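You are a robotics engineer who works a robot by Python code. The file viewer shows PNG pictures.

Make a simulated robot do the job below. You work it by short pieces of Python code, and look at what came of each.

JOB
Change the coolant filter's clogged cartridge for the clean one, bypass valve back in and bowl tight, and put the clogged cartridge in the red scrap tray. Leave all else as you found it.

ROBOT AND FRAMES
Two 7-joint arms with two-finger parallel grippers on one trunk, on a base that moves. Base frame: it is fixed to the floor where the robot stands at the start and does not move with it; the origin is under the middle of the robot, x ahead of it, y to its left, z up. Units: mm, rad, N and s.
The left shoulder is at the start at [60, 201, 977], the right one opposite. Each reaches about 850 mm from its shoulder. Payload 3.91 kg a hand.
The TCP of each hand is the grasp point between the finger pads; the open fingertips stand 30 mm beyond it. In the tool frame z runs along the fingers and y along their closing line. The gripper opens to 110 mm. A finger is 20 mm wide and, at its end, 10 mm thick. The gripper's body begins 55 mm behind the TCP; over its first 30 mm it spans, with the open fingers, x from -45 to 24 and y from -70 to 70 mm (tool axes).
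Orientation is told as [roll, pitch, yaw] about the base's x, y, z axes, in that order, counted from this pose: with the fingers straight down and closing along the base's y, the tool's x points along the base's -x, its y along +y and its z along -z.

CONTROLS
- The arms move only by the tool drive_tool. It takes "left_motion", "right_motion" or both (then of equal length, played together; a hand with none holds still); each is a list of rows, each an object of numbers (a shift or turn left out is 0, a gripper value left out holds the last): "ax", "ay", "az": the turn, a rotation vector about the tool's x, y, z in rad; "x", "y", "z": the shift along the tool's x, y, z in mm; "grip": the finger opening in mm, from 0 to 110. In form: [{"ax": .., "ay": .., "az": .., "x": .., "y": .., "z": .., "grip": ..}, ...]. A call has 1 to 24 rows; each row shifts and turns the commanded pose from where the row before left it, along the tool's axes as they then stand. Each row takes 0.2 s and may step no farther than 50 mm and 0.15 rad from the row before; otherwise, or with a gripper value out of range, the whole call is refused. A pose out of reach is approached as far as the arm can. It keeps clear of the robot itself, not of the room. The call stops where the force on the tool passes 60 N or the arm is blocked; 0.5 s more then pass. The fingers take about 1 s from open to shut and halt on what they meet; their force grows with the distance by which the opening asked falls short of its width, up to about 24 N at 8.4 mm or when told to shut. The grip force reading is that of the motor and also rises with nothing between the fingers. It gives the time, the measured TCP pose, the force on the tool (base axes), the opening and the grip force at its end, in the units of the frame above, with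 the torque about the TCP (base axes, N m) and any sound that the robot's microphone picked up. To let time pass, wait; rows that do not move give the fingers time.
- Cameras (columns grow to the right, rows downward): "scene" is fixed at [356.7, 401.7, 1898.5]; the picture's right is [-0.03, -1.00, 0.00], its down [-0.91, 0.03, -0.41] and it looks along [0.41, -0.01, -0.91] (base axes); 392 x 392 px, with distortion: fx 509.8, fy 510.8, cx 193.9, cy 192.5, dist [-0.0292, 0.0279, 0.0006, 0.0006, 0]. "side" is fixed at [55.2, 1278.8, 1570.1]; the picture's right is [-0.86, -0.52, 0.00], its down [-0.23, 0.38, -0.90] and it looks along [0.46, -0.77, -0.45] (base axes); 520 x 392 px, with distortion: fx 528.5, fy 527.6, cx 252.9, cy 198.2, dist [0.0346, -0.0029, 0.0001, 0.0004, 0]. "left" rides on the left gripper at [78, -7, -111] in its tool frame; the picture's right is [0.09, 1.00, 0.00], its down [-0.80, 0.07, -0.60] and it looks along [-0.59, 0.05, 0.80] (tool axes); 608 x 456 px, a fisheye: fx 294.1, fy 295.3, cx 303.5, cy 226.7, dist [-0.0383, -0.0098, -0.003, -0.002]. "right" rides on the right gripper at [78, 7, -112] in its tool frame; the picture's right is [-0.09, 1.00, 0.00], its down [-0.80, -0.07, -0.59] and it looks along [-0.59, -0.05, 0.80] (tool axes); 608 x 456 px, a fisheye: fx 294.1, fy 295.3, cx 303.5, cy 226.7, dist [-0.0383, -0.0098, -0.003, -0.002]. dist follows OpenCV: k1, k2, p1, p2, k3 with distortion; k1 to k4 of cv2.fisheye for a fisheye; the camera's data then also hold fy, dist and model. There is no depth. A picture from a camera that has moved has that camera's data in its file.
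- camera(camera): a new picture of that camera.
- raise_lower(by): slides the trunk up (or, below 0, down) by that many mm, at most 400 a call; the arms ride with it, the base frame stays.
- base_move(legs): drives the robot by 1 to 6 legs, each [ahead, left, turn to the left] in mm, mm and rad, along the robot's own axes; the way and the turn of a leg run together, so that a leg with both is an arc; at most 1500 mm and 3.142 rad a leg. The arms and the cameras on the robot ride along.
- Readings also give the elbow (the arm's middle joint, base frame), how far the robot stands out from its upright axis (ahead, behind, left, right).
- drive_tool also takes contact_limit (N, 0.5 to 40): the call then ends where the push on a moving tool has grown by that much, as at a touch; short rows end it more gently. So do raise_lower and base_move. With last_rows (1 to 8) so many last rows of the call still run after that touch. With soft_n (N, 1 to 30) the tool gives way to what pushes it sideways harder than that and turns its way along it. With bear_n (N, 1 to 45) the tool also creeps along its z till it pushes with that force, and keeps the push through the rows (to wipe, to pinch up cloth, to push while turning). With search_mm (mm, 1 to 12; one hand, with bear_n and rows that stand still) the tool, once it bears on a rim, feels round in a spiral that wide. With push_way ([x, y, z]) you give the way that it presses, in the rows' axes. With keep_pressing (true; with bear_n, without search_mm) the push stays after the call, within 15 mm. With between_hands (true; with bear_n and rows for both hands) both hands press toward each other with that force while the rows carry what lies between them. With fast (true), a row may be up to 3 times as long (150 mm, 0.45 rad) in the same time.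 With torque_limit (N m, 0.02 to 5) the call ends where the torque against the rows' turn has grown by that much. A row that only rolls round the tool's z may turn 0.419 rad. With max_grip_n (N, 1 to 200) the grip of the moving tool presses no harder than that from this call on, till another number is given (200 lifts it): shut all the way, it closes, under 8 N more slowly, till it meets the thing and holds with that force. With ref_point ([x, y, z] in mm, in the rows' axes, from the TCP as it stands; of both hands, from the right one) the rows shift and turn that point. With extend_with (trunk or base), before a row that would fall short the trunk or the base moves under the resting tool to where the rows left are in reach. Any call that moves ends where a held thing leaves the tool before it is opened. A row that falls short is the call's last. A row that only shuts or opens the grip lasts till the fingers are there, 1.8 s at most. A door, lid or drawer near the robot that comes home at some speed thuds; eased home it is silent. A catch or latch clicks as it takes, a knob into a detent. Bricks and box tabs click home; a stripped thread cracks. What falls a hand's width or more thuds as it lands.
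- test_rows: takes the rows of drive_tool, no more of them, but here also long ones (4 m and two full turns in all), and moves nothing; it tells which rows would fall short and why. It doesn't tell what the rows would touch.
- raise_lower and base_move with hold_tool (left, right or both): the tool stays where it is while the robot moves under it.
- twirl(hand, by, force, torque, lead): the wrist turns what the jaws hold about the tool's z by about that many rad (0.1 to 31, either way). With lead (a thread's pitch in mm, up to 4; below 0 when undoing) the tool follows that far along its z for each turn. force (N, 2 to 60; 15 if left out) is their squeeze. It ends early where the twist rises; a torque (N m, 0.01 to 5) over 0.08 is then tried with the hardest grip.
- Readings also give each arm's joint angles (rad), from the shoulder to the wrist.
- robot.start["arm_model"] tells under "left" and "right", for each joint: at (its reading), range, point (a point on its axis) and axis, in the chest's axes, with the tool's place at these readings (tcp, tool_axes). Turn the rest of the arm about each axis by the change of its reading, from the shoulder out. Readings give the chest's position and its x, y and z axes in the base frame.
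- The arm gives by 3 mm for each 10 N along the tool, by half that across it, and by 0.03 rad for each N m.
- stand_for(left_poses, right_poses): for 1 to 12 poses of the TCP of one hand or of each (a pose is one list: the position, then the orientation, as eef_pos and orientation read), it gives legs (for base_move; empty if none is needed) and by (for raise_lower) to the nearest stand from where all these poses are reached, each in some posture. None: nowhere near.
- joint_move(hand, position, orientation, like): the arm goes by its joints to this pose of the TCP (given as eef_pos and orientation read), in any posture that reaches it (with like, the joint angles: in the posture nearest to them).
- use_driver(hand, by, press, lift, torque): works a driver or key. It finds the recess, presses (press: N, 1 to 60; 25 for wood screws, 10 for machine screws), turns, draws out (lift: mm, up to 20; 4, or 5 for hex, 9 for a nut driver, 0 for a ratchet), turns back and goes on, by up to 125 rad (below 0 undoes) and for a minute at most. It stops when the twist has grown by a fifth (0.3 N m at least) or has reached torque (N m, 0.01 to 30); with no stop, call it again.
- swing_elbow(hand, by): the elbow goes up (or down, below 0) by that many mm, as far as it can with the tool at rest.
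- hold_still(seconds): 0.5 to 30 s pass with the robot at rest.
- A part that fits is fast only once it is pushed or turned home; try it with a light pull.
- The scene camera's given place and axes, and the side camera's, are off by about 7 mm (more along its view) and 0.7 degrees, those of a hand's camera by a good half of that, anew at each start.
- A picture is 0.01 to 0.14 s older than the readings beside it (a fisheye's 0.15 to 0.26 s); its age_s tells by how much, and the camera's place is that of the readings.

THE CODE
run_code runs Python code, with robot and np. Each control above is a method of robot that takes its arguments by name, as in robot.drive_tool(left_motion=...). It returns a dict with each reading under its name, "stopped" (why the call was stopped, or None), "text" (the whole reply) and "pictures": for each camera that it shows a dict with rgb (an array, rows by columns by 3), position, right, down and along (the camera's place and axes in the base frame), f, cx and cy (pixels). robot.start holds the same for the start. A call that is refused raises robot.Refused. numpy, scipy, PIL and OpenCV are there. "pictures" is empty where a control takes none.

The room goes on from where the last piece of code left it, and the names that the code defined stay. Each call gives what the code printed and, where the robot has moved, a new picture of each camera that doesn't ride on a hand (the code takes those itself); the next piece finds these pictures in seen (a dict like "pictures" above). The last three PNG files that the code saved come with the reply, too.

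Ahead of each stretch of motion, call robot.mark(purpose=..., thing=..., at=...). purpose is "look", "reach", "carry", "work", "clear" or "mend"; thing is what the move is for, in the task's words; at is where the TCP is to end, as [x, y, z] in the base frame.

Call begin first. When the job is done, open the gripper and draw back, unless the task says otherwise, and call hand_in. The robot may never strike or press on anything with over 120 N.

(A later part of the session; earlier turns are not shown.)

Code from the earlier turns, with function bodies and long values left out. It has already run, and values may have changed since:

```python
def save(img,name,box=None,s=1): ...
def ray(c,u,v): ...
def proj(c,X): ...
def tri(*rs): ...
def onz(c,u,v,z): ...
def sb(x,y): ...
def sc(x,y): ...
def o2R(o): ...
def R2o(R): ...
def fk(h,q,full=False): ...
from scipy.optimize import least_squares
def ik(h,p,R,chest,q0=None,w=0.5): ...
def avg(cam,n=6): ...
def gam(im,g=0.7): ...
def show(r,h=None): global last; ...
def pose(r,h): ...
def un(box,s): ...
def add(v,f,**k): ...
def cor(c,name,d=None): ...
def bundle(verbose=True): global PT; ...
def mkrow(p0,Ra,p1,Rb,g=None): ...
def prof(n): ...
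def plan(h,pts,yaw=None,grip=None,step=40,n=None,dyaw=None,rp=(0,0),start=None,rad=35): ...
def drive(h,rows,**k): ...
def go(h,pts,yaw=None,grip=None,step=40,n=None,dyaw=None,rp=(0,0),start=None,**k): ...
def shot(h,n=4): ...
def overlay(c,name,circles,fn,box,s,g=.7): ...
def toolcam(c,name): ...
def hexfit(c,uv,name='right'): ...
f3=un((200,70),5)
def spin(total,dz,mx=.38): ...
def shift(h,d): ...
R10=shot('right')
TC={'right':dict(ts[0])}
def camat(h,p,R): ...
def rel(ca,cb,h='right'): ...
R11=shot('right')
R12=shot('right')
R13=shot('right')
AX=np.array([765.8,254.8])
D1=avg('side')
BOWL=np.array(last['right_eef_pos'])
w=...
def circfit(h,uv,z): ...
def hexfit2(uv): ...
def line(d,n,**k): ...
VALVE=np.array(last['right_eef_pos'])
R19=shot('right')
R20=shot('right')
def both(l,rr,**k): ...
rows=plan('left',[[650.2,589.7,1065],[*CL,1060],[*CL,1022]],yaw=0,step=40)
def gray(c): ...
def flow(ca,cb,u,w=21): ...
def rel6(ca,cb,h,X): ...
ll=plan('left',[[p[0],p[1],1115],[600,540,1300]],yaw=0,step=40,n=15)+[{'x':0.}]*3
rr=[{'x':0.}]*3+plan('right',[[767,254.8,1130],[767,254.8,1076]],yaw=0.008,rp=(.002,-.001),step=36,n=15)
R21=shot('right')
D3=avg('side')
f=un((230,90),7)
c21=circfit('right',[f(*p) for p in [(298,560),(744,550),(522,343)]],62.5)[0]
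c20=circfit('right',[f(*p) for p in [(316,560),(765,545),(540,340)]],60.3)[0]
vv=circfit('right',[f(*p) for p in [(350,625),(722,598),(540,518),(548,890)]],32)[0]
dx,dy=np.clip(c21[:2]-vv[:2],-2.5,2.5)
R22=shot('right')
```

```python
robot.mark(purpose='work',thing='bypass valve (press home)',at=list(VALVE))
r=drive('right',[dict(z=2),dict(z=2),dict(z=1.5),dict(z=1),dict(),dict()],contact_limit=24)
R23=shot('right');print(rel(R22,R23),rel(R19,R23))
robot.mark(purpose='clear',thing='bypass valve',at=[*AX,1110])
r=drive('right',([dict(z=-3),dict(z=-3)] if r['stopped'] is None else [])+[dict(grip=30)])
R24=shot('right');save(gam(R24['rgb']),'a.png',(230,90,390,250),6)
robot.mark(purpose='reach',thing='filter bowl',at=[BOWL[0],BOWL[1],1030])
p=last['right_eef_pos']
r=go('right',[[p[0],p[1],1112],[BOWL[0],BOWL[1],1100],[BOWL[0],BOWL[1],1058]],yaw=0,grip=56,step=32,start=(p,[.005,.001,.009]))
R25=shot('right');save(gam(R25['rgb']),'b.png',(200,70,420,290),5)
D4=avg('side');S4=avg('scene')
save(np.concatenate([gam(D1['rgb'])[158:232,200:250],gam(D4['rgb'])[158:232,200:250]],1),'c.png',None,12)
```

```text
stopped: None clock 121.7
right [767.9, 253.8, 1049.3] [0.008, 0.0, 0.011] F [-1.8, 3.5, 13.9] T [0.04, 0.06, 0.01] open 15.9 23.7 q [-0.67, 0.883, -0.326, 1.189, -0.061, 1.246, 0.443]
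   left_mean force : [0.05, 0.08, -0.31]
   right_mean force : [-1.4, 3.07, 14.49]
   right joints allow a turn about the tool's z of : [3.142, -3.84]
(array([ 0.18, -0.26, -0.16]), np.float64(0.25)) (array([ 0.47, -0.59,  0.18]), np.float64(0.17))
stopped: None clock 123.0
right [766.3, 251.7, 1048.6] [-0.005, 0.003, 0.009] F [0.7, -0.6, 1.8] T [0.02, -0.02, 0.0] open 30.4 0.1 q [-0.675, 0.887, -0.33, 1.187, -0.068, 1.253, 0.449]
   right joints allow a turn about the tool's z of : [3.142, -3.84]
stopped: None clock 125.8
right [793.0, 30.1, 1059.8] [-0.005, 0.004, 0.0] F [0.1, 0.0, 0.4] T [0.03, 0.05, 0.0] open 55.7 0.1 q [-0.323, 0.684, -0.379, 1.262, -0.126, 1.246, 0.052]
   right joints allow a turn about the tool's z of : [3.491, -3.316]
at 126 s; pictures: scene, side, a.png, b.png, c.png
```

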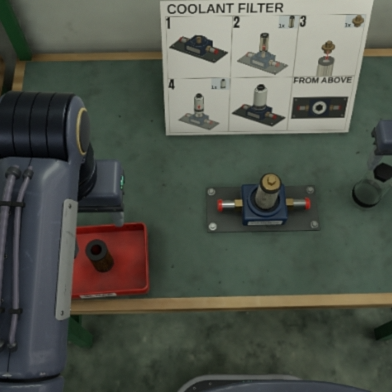

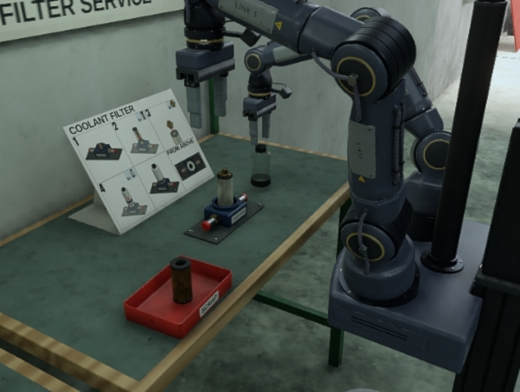

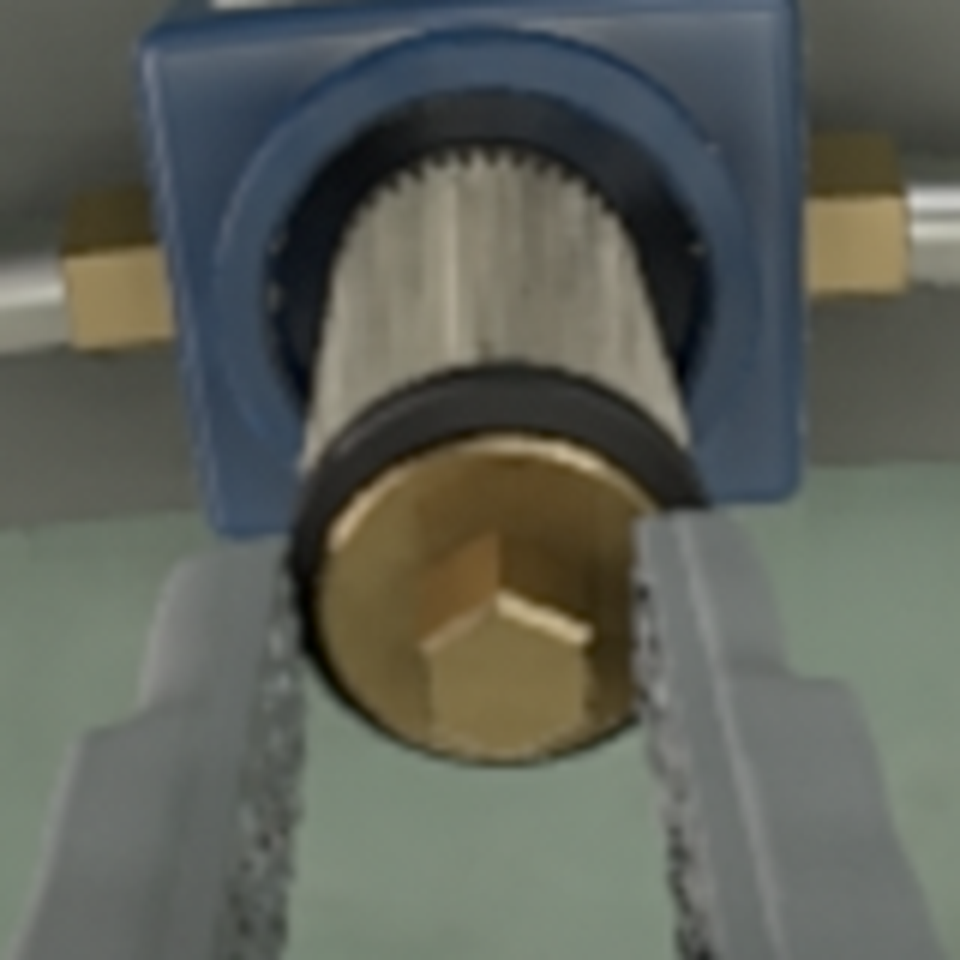

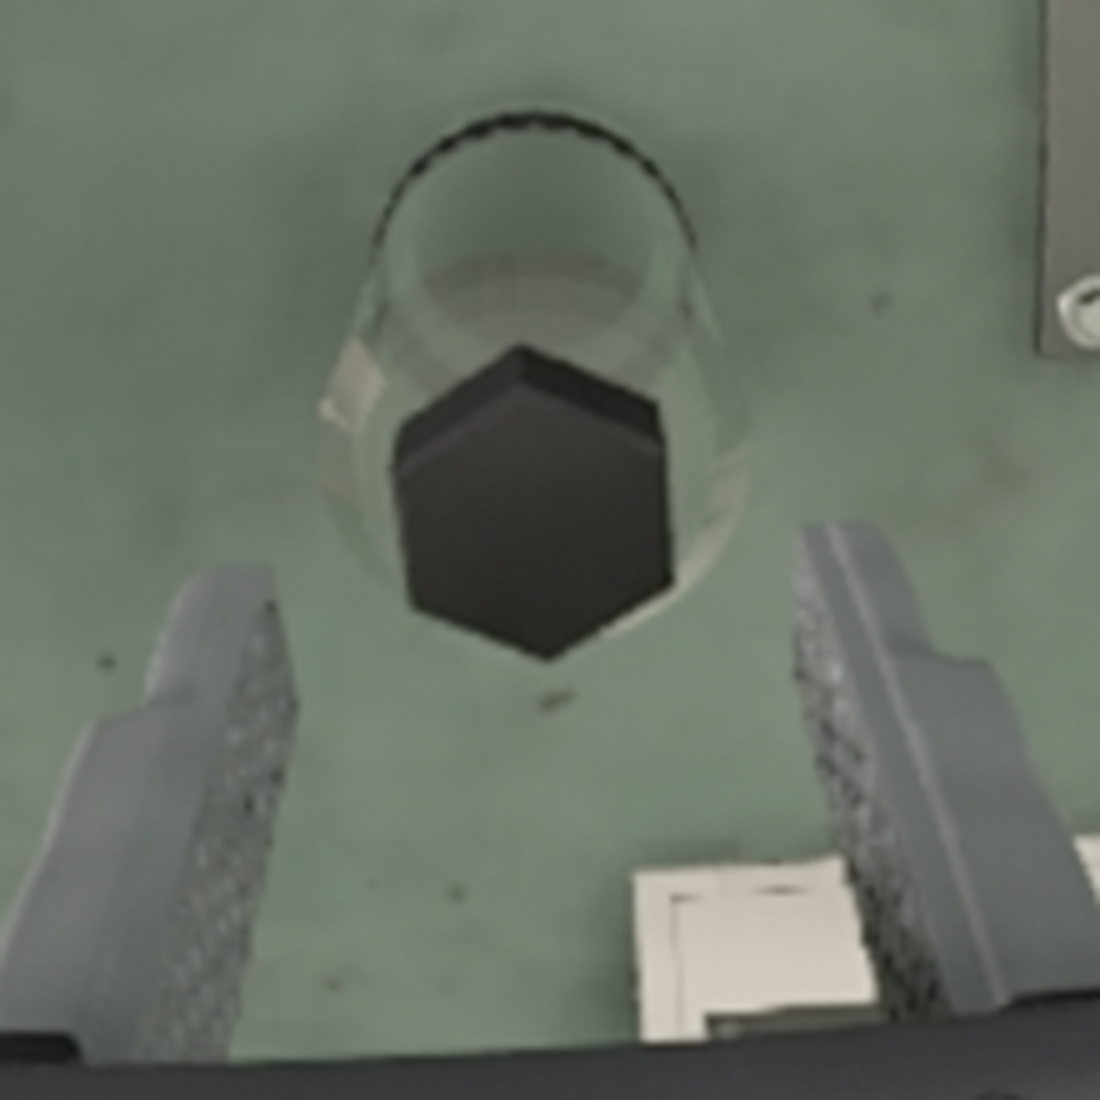

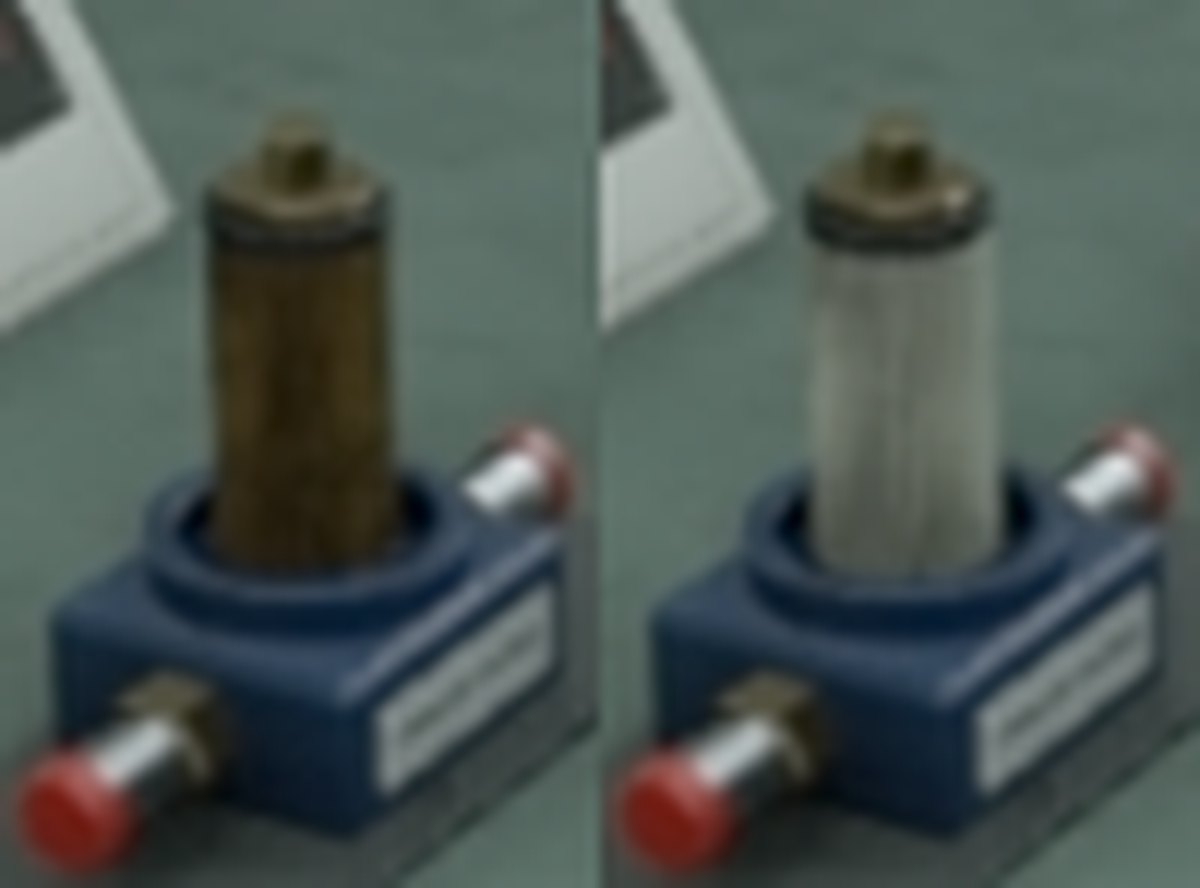

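```python
hx=hexfit2([f3(*p) for p in [(521,385),(666,445),(674,583),(548,662),(413,607),(393,468)]]);print(hx)
rows=line([hx[0][0]-.9,hx[0][1]+.1,29],4)
w=o2R(last['right_orientation']).T@np.array([.003,-.003,0])
rows[0].update(ax=float(w[0]),ay=float(w[1]))
r=drive('right',rows,contact_limit=5)
R26=shot('right');save(gam(R26['rgb']),'a.png',(200,70,420,290),5)
```

```text
Traceback (most recent call last):
  File "code50", line 2, in <module>
    hx=hexfit2([f3(*p) for p in [(521,385),(666,445),(674,583),(548,662),(413,607),(393,468)]]);print(hx)
  File "code30", line 18, in hexfit2
    s=least_squares(ff,[0,0,20,0]);return s.x.round(3),np.abs(s.fun).max().round(2)
  File "code30", line 17, in ff
    return (proj(t,np.c_[x[0]+18.475*np.cos(a),x[1]+18.475*np.sin(a),x[2]+0*a])-uv).ravel()
            ~~~~^^^^^^^^^^^^^^^^^^^^^^^^^^^^^^^^^^^^^^^^^^^^^^^^^^^^^^^^^^^^^^^
  File "code2", line 12, in proj
    X=np.atleast_2d(np.array(X,float))-np.array(c['position'])
                                                ~^^^^^^^^^^^^
TypeError: list indices must be integers or slices, not str
at 126 s; pictures: none, as the robot has not moved
```

```python
def hexfit2(uv,a0=0):
    uv=np.array(uv)
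    def ff(x):
        a=x[3]+np.arange(6)*np.pi/3
        return (proj(TC['right'],np.c_[x[0]+18.475*np.cos(a),x[1]+18.475*np.sin(a),x[2]+0*a])-uv).ravel()
    s=least_squares(ff,[0,0,20,a0]);return s.x.round(3),np.abs(s.fun).max().round(2)
hx=hexfit2([f3(*p) for p in [(521,385),(666,445),(674,583),(548,662),(413,607),(393,468)]]);print(hx)
assert np.abs(hx[0][:2]).max()<5
rows=line([hx[0][0]-.9,hx[0][1]+.1,29],4)
w=o2R(last['right_orientation']).T@np.array([.003,-.003,0])
rows[0].update(ax=float(w[0]),ay=float(w[1]))
r=drive('right',rows,contact_limit=5)
R26=shot('right');save(gam(R26['rgb']),'a.png',(200,70,420,290),5)
```

```text
(array([ 3.4640e+00, -5.3000e-02,  4.7222e+01, -9.0000e-03]), np.float64(0.54))
stopped: None clock 127.4
right [790.5, 30.6, 1029.8] [-0.005, -0.005, 0.001] F [-0.7, -0.6, 0.1] T [0.02, 0.03, -0.02] open 55.7 0.1 q [-0.311, 0.702, -0.377, 1.33, -0.126, 1.15, 0.056]
   right joints allow a turn about the tool's z of : [3.665, -3.491]
at 127 s; pictures: scene, side, a.png
```

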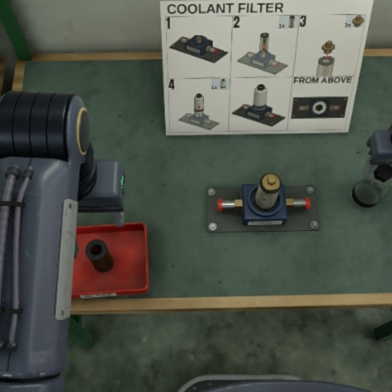

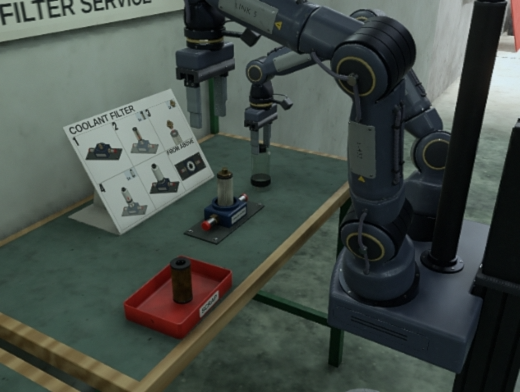

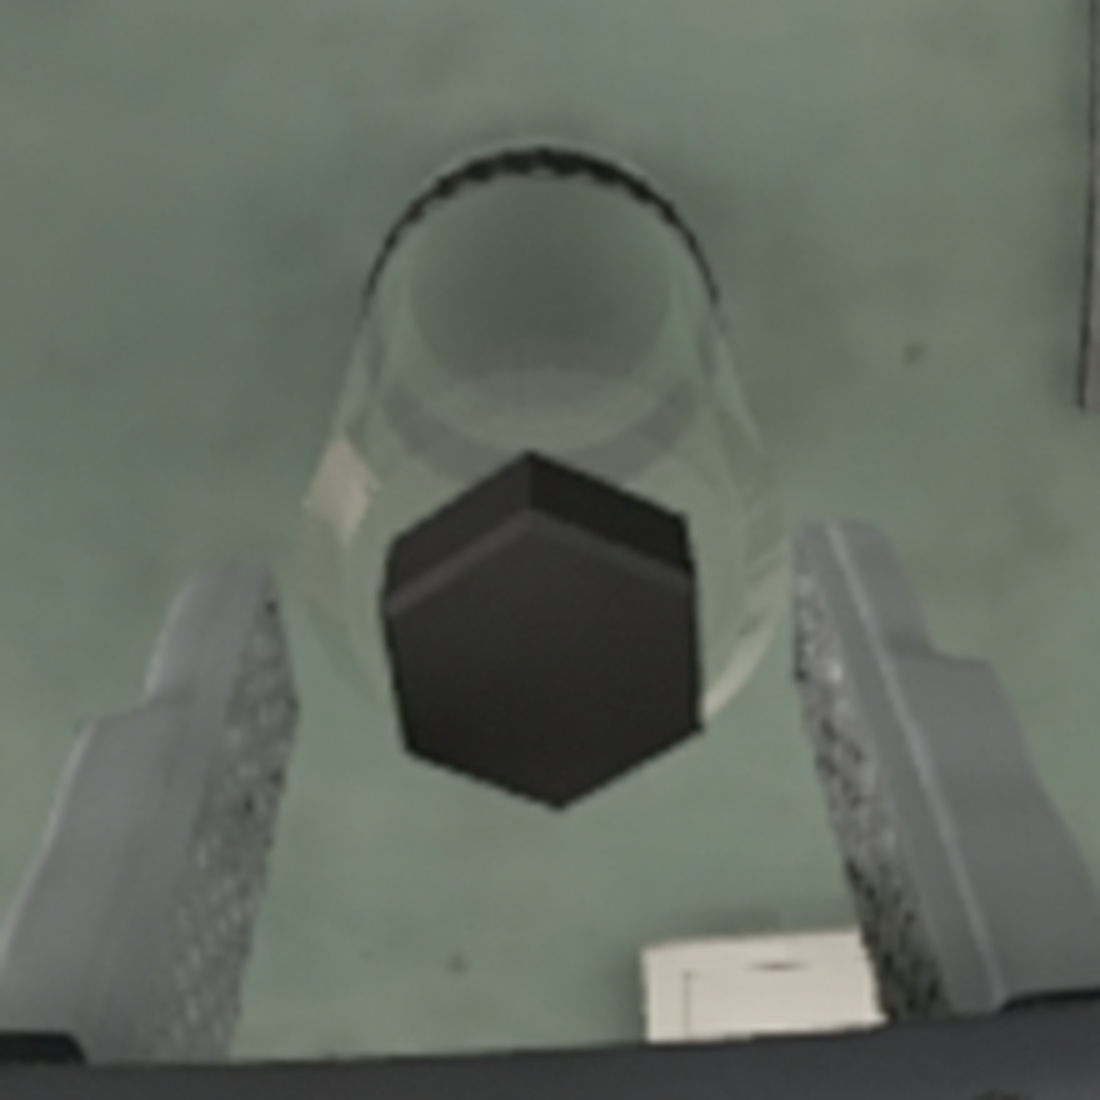

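```python
r=drive('right',[dict(x=.5,y=.6,grip=44),dict(grip=0),dict()])
R27=shot('right')
robot.mark(purpose='carry',thing='filter bowl',at=[*AX,1084])
if 35<r['right_opening']<39 and r['right_grasp_force']>18:
    p=last['right_eef_pos'];o=last['right_orientation'];GO=(float((o[0]-.005)/2),float((o[1]-.005)/2))
    r=go('right',[[p[0],p[1],1190],[766.3,254.8,1228],[766.3,254.8,1186]],yaw=0,rp=GO,step=28,start=(p,[*GO,0]))
R28=shot('right');save(gam(R28['rgb']),'a.png',(230,60,390,220),7)
save(gam(avg('side')['rgb']),'c.png',(195,118,260,202),12)
```

```text
stopped: None clock 129.6
right [788.8, 31.6, 1029.7] [0.001, -0.001, 0.001] F [0.5, 0.6, 0.1] T [-0.01, -0.02, -0.01] open 37.4 23.7 q [-0.309, 0.7, -0.374, 1.33, -0.122, 1.154, 0.054]
   left_mean force : [-0.25, 0.27, -0.1]
   right_mean force : [0.07, -0.3, -0.01]
   right joints allow a turn about the tool's z of : [3.665, -3.491]
stopped: None clock 133.8
right [766.1, 256.2, 1186.9] [0.001, -0.001, 0.001] F [-0.4, -0.2, -0.8] T [0.01, 0.01, 0.0] open 37.4 23.8 q [-0.709, 0.833, -0.323, 0.841, -0.073, 1.653, 0.457]
   right joints allow a turn about the tool's z of : [2.793, -3.665]
at 134 s; pictures: scene, side, a.png, c.png
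```

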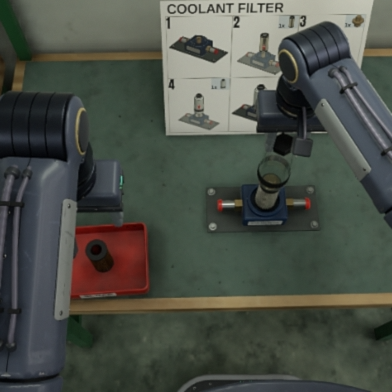

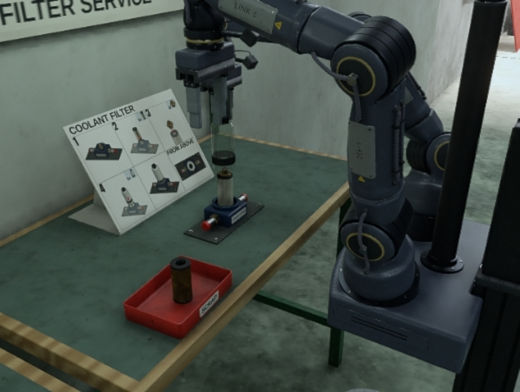

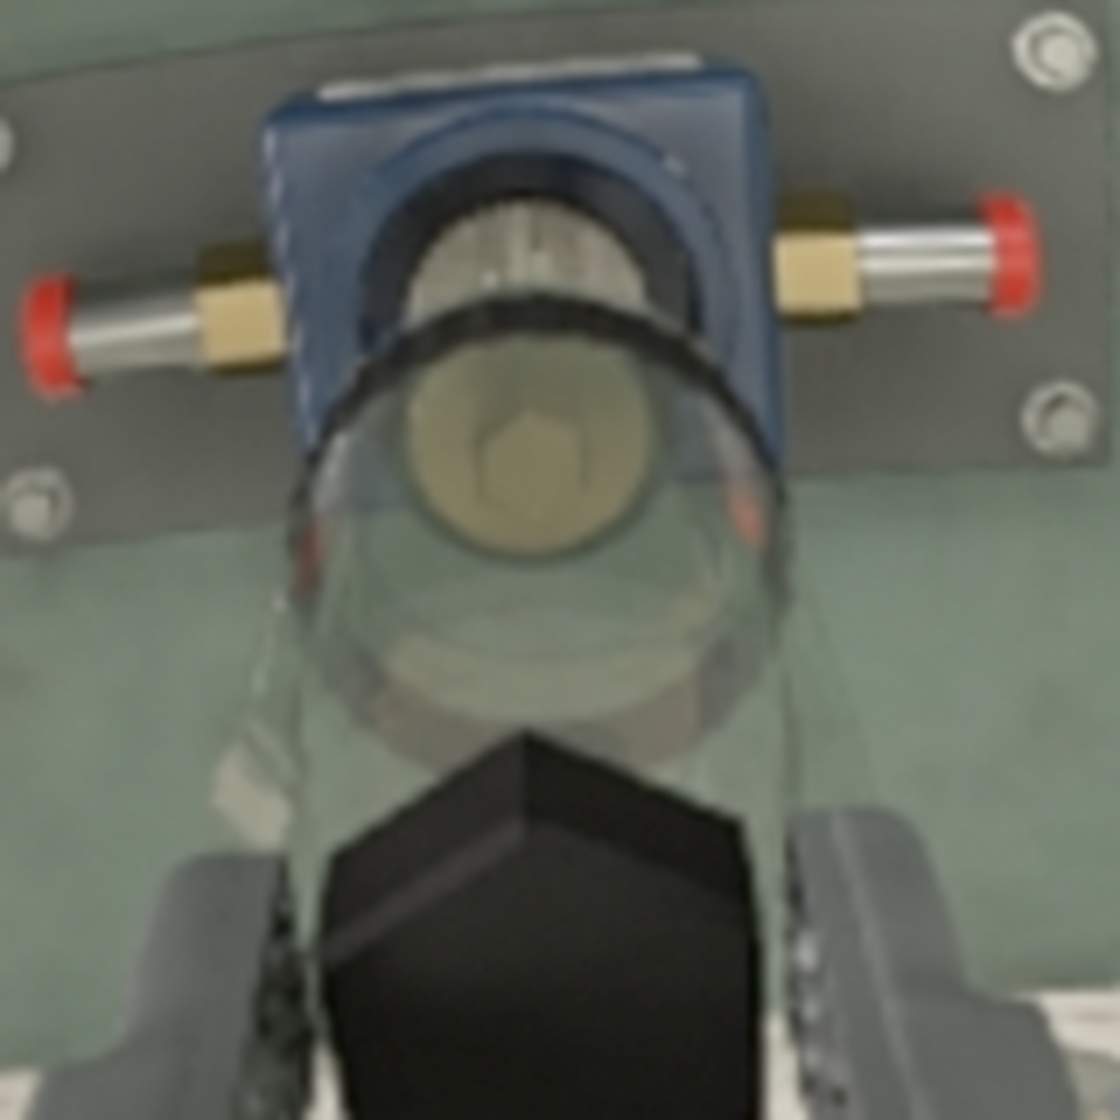

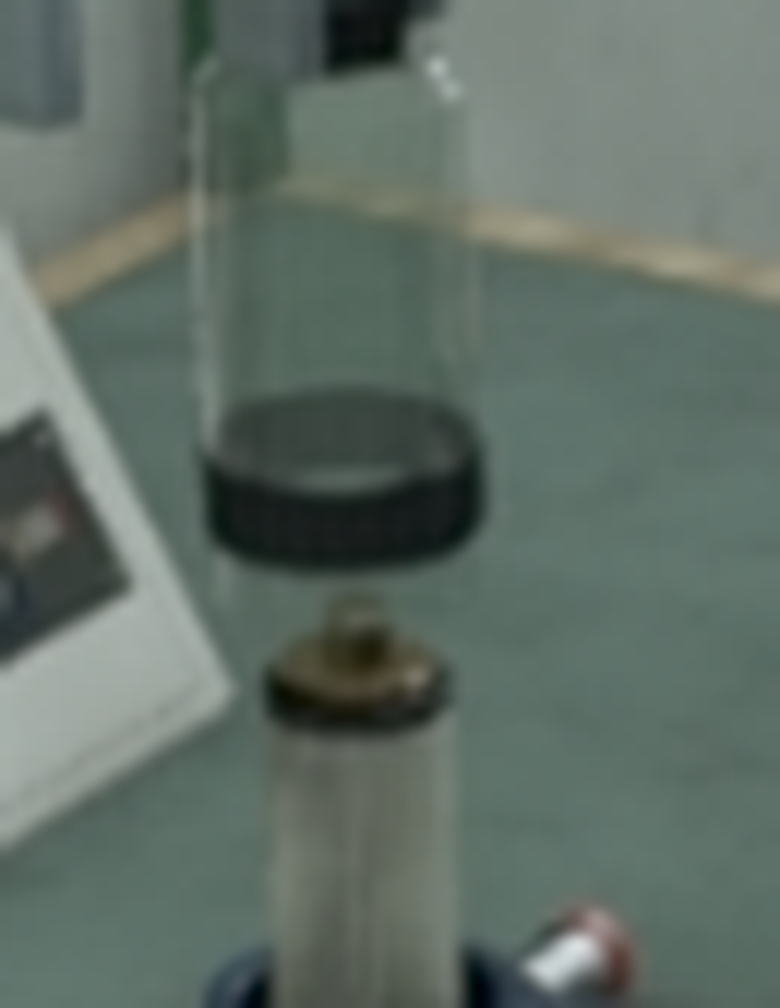

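```python
r=drive('right',line([0,-1.3,93],10))
R29=shot('right');save(gam(R29['rgb']),'a.png',(230,70,390,230),7);save(gam(R11['rgb']),'b.png',(230,70,390,230),7)
save(gam(avg('side')['rgb']),'c.png',(195,148,260,232),12)
print(rel(R11,R29),rel(R13,R29))
f=un((230,70),7);u=[f(540,245),f(360,320),f(715,310),f(527,665),f(335,790),f(740,755)];print(flow(R11,R29,u,13)-u)
```

```text
stopped: None clock 136.2
right [765.8, 253.8, 1092.2] [-0.001, -0.001, 0.001] F [0.8, 0.4, -1.8] T [0.02, -0.02, -0.05] open 37.4 24.1 q [-0.686, 0.846, -0.318, 1.112, -0.079, 1.363, 0.463]
   right joints allow a turn about the tool's z of : [2.967, -3.84]
(array([-0.07, -1.83, 10.86]), np.float64(0.78)) (array([ 3.23, -2.61,  5.85]), np.float64(0.29))
[[0.49689593 1.98822566]
 [1.10064697 1.22892652]
 [0.8918239  1.93330819]
 [0.64502389 4.41430446]
 [0.35023717 4.2268546 ]
 [0.16896711 4.45848301]]
at 136 s; pictures: scene, side, a.png, b.png, c.png
```

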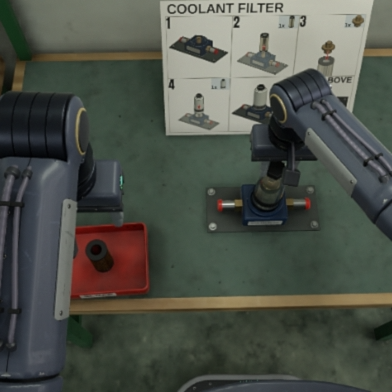

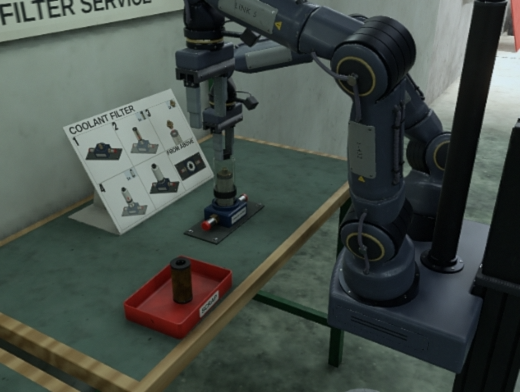

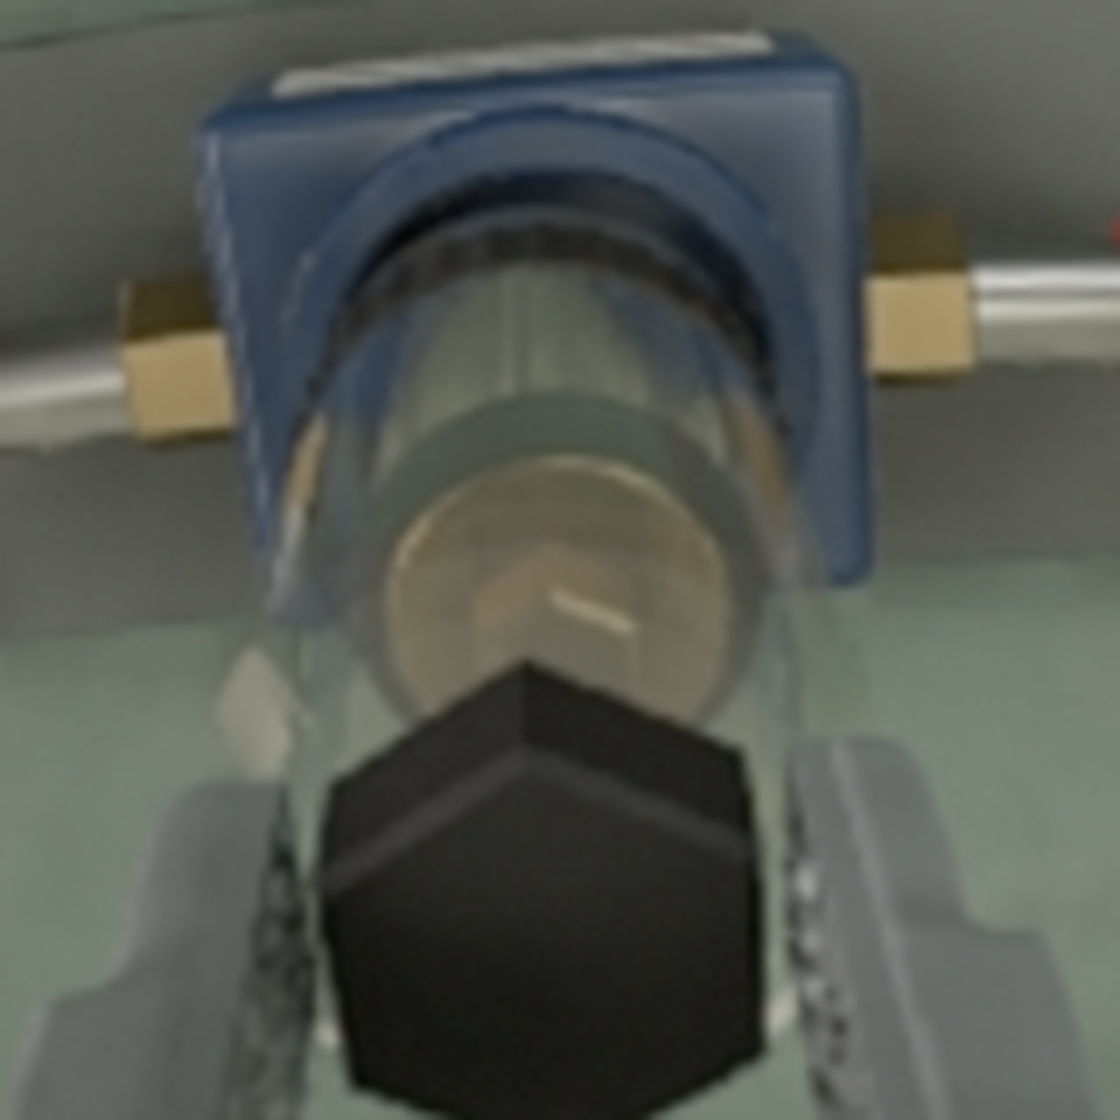

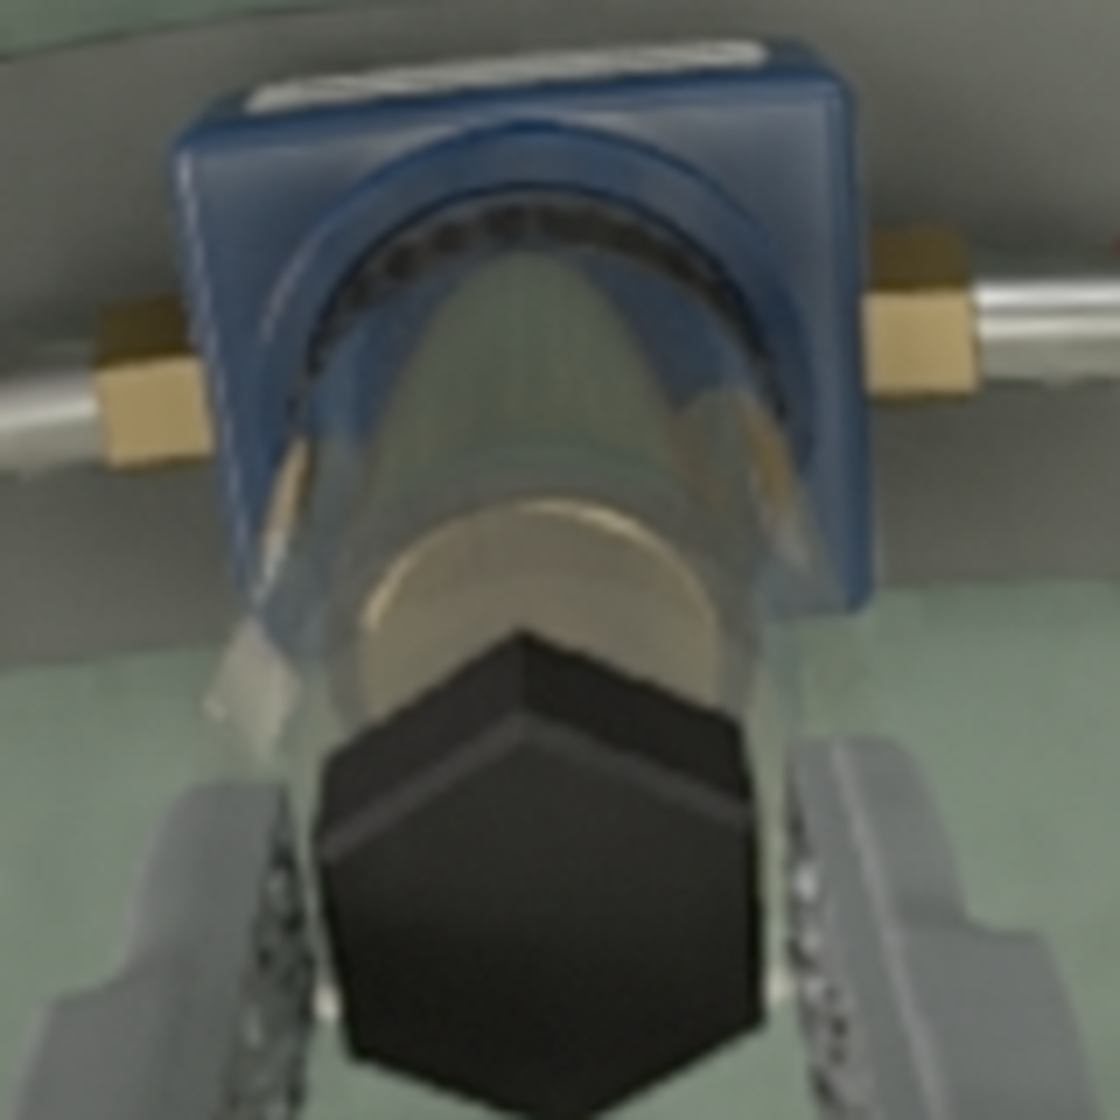

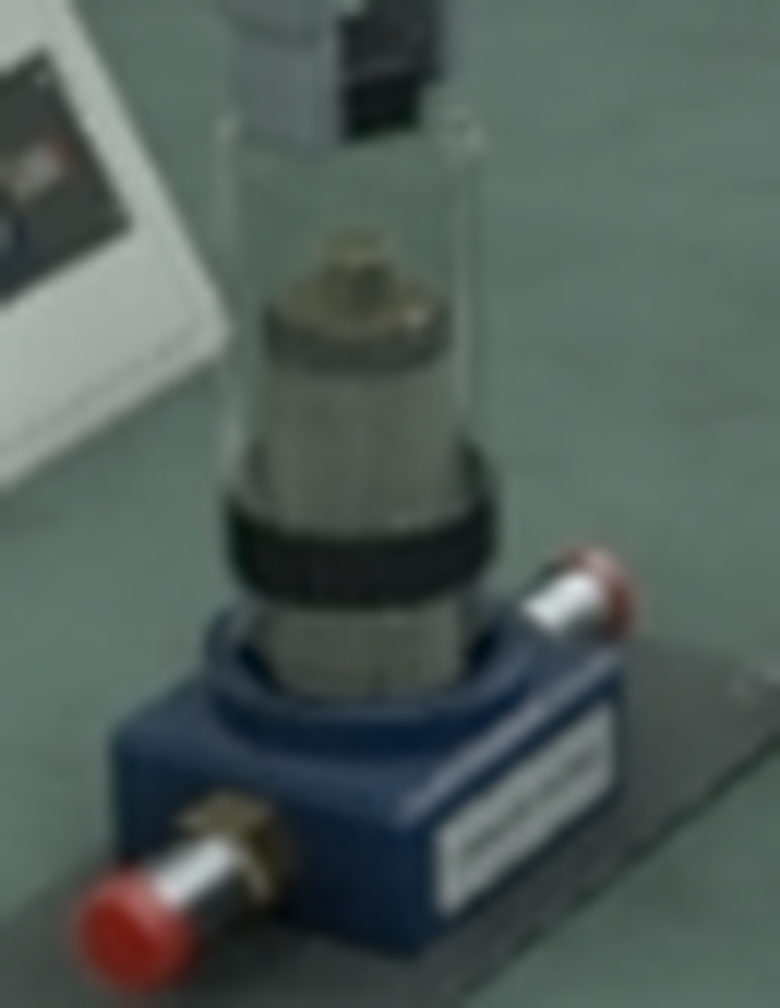

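```python
r=drive('right',[dict(x=1.0,y=1.0,z=1.5),dict(x=.3,y=.3,z=2)]+[dict(z=2)]*7,contact_limit=5)
R30=shot('right');save(gam(R30['rgb']),'a.png',(230,70,390,230),7)
save(gam(avg('side')['rgb']),'c.png',(195,148,260,232),12)
print(rel(R11,R30),flow(R29,R30,u,13)-u)
```

```text
stopped: stopped in row 7 (right hand): the force on the tool changed by as much as was asked; the commanded pose now lies on the row's line, as far along as the tool got clock 138.0
right [764.6, 255.3, 1083.4] [-0.001, 0.006, 0.002] F [-3.7, 0.0, -1.0] T [-0.04, -0.05, 0.01] open 37.4 23.4 q [-0.684, 0.857, -0.316, 1.126, -0.075, 1.346, 0.466]
   right joints allow a turn about the tool's z of : [2.967, -3.84]
   stopped in row 7 (right hand) : the force on the tool changed by as much as was asked; the commanded pose now lies on the row's line, as far along as the tool got
(array([-3.23,  0.22, -0.  ]), np.float64(0.82)) [[-6.70584542e-01  4.30982317e-01]
 [-3.81072998e-01  2.41453988e-01]
 [-6.56642805e+00 -2.77698081e+00]
 [ 8.03571429e-02 -4.21022688e-01]
 [ 1.98107038e-01 -8.20508684e-01]
 [ 2.21906390e-03 -6.30948748e-01]]
at 138 s; pictures: scene, side, a.png, c.png
```

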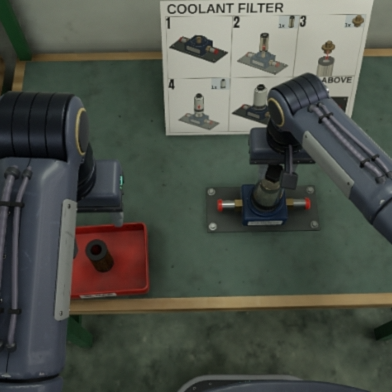

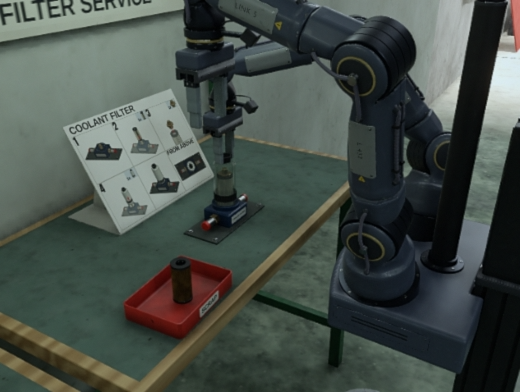

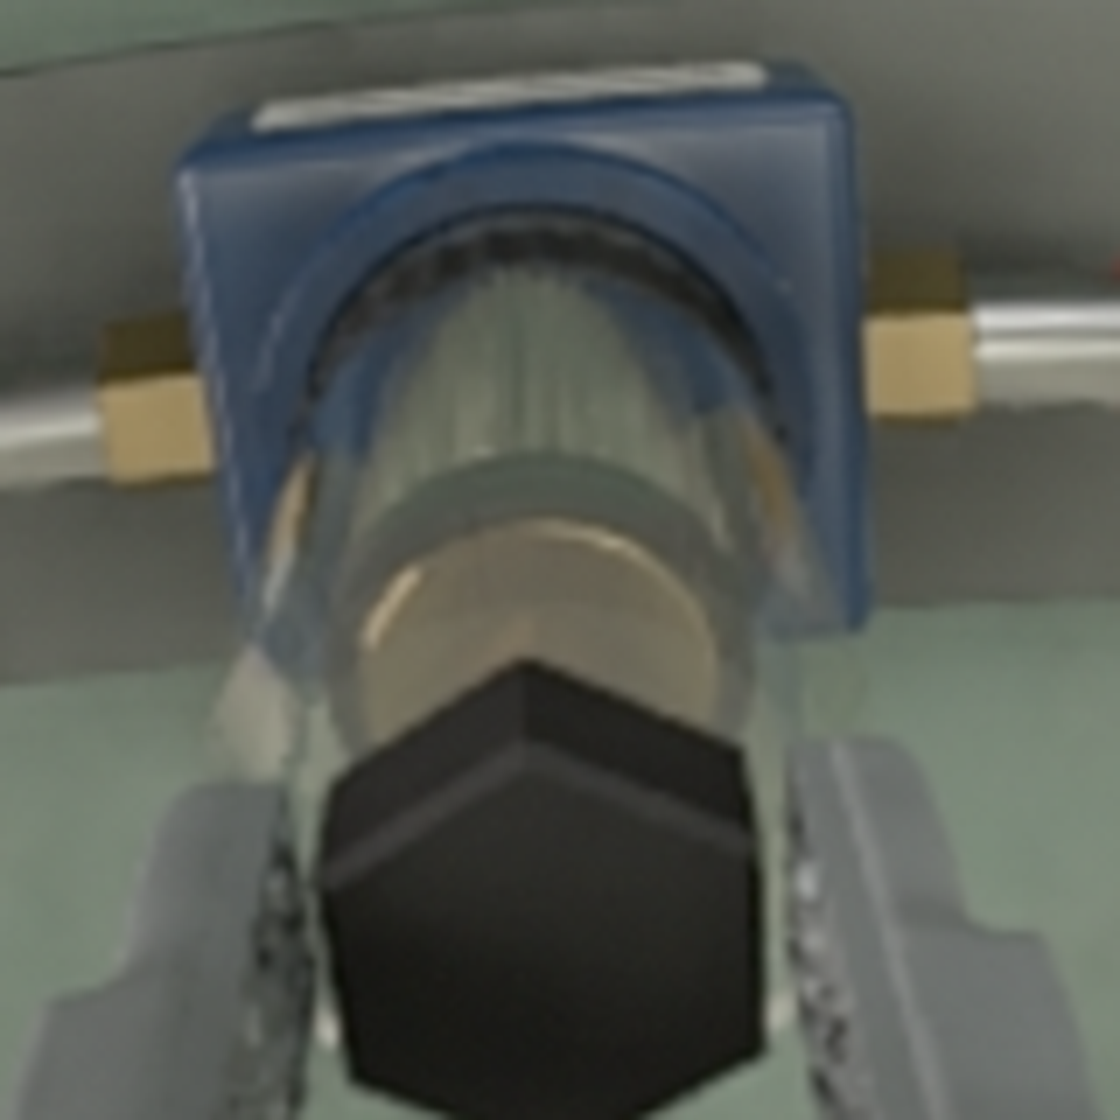

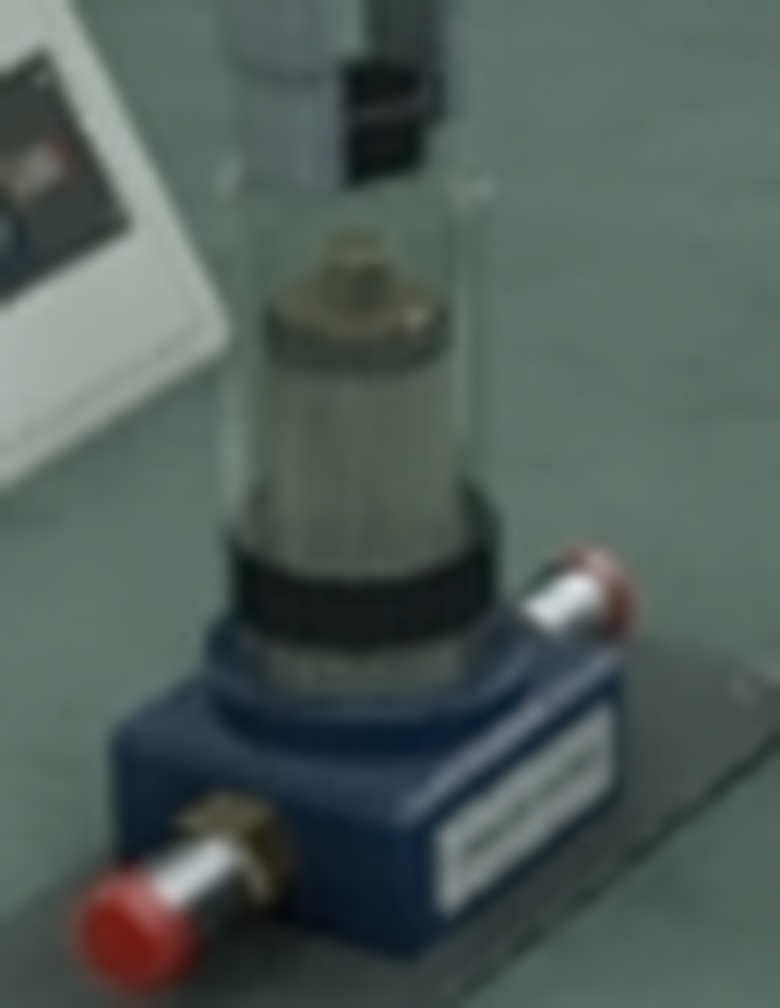

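```python
robot.mark(purpose='work',thing='filter bowl (screw on)',at=[*AX,1075.5])
r=drive('right',[dict(z=2.0)]+spin(2.68,.85,.28)+[dict(),dict()],torque_limit=.35);back=2.68
R31=shot('right');save(gam(R31['rgb']),'a.png',(200,70,420,290),5)
save(gam(avg('side')['rgb']),'c.png',(195,148,260,232),12)
print(rel(R12,R31),rel(R10,R31))
```

```text
stopped: None clock 141.0
right [766.9, 256.4, 1083.1] [0.0, 0.003, -2.677] F [-1.2, -0.1, 3.0] T [0.07, -0.01, 0.02] open 37.4 23.9 q [-0.935, 0.997, -0.881, 1.126, 0.38, 1.377, 2.876]
   left_mean force : [-0.2, 0.05, 0.45]
   right_mean force : [-1.11, -0.4, 3.51]
   right joints allow a turn about the tool's z of : [0.349, -6.283]
(array([ 2.3 ,  1.05, -1.4 ]), np.float64(1.74)) (array([2.13, 0.69, 1.85]), np.float64(0.84))
at 141 s; pictures: scene, side, a.png, c.png
```

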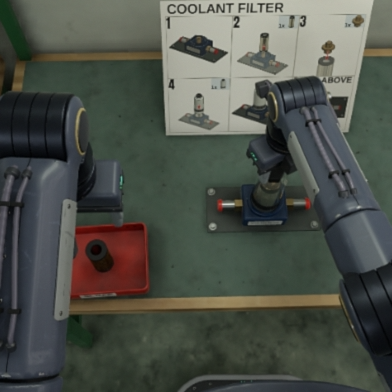

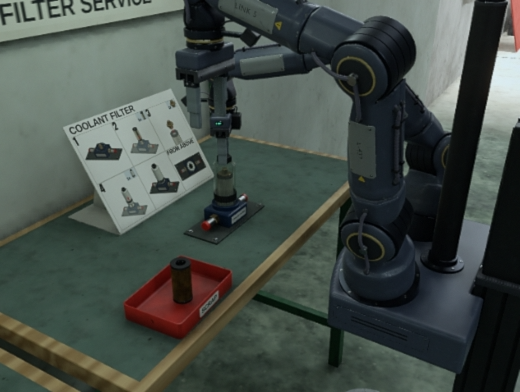

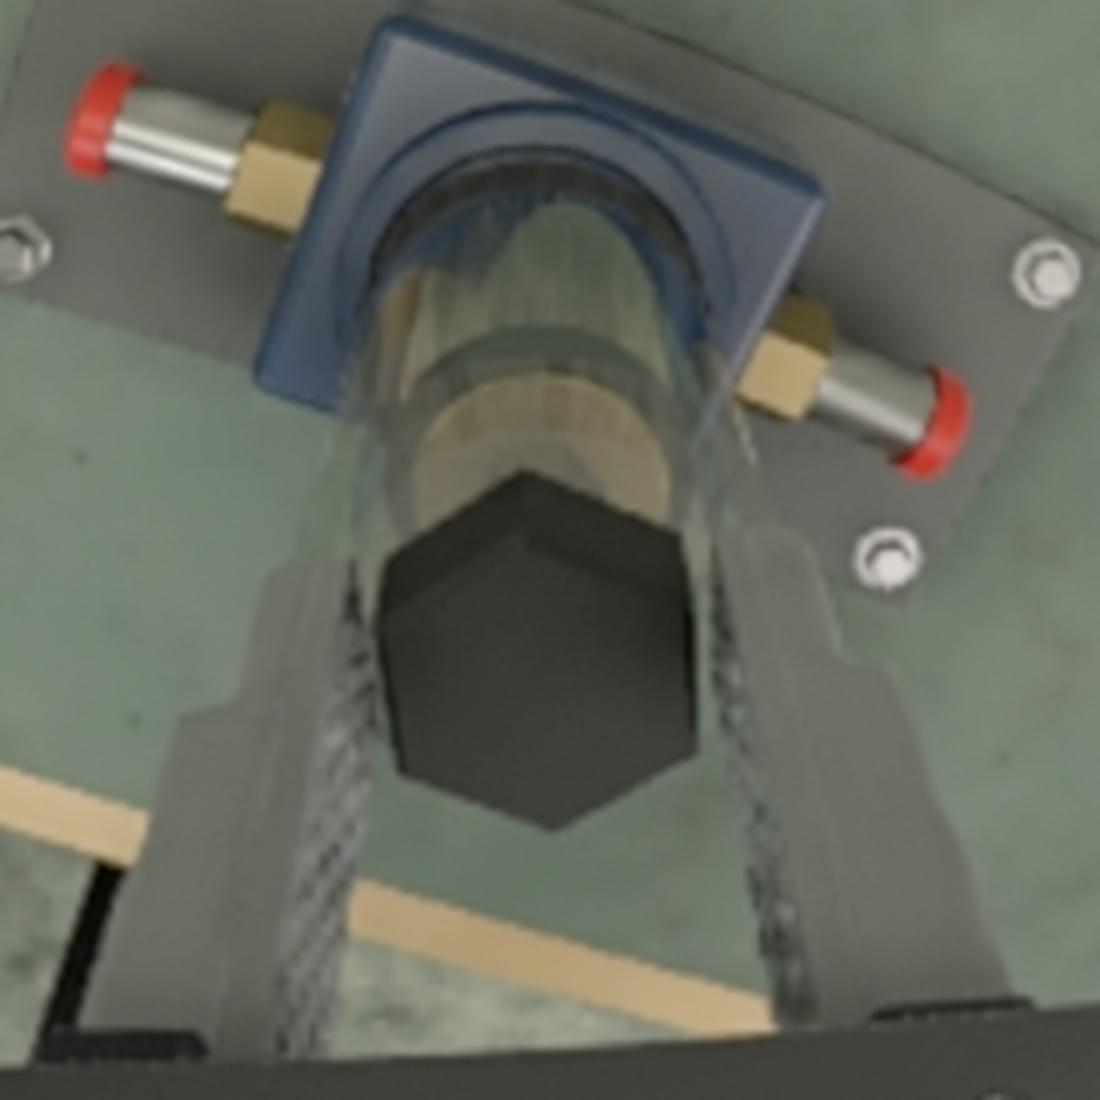

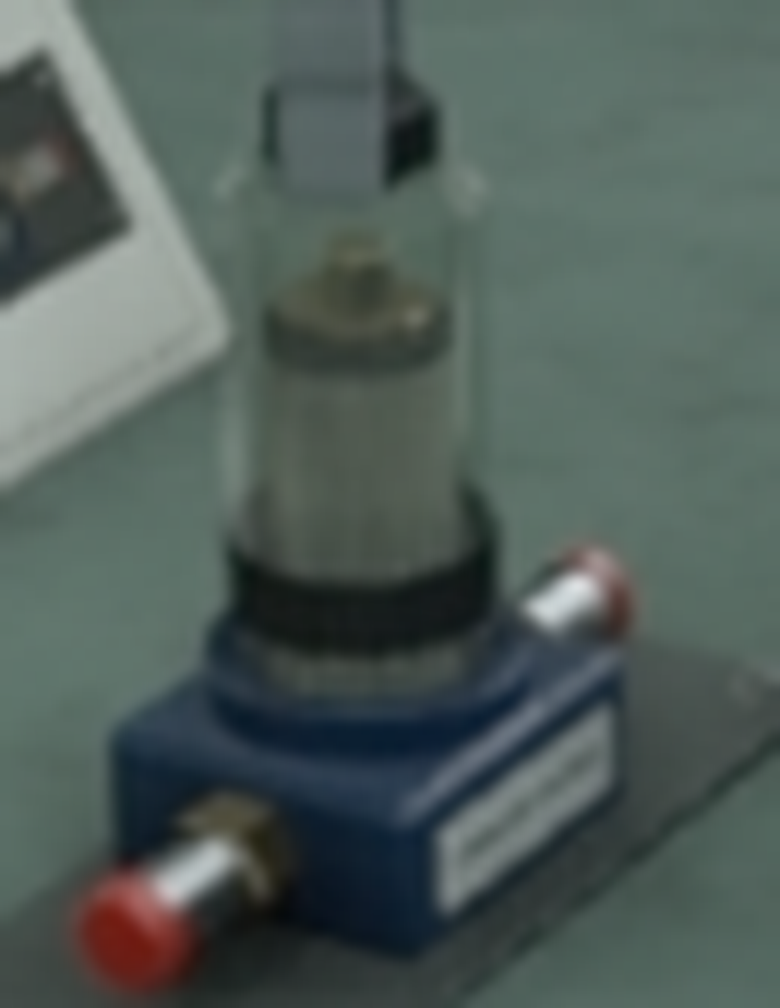

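```python
def stroke(relieve,ang=2*np.pi,lim=.3,mx=.38):
    global back
    r=drive('right',([shift('right',relieve)] if np.linalg.norm(relieve)>0 else [])+[dict(grip=50)]+spin(-2*np.pi,0,.41)+[dict(grip=0),dict()])
    if r['stopped'] is None and r['right_grasp_force']>20:
        r=drive('right',spin(ang,ang/np.pi,mx)+[dict(),dict()],torque_limit=lim)
        if r['stopped'] is None: back+=ang
    return r
r=stroke([-.5,-.5,1.5])
R32=shot('right');save(gam(R32['rgb']),'a.png',(200,70,420,290),5)
save(gam(avg('side')['rgb']),'c.png',(195,148,260,232),12)
print(rel(R31,R32),back)
```

```text
stopped: None clock 146.7
right [765.2, 254.7, 1082.0] [0.005, 0.0, -2.676] F [-0.7, 3.1, 0.3] T [-0.01, -0.03, -0.01] open 37.4 24.0 q [-0.3, 0.869, 0.429, 1.14, -0.614, 1.44, -2.833]
   left_mean force : [0.05, -0.04, -0.23]
   right_mean force : [-0.7, 2.78, -0.03]
   right joints allow a turn about the tool's z of : [6.283, -0.175]
stopped: None clock 151.0
right [766.3, 255.2, 1079.5] [0.003, -0.002, -2.678] F [-2.0, 2.4, -0.9] T [0.07, 0.21, 0.04] open 37.4 24.0 q [-0.942, 1.0, -0.895, 1.138, 0.389, 1.374, 2.871]
   left_mean force : [0.0, -0.08, 0.06]
   right_mean force : [-1.01, 2.45, -0.24]
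   right joints allow a turn about the tool's z of : [0.349, -6.283]
(array([-2.17, -1.74, -2.73]), np.float64(0.7)) 8.963185307179586
at 151 s; pictures: scene, side, a.png, c.png
```

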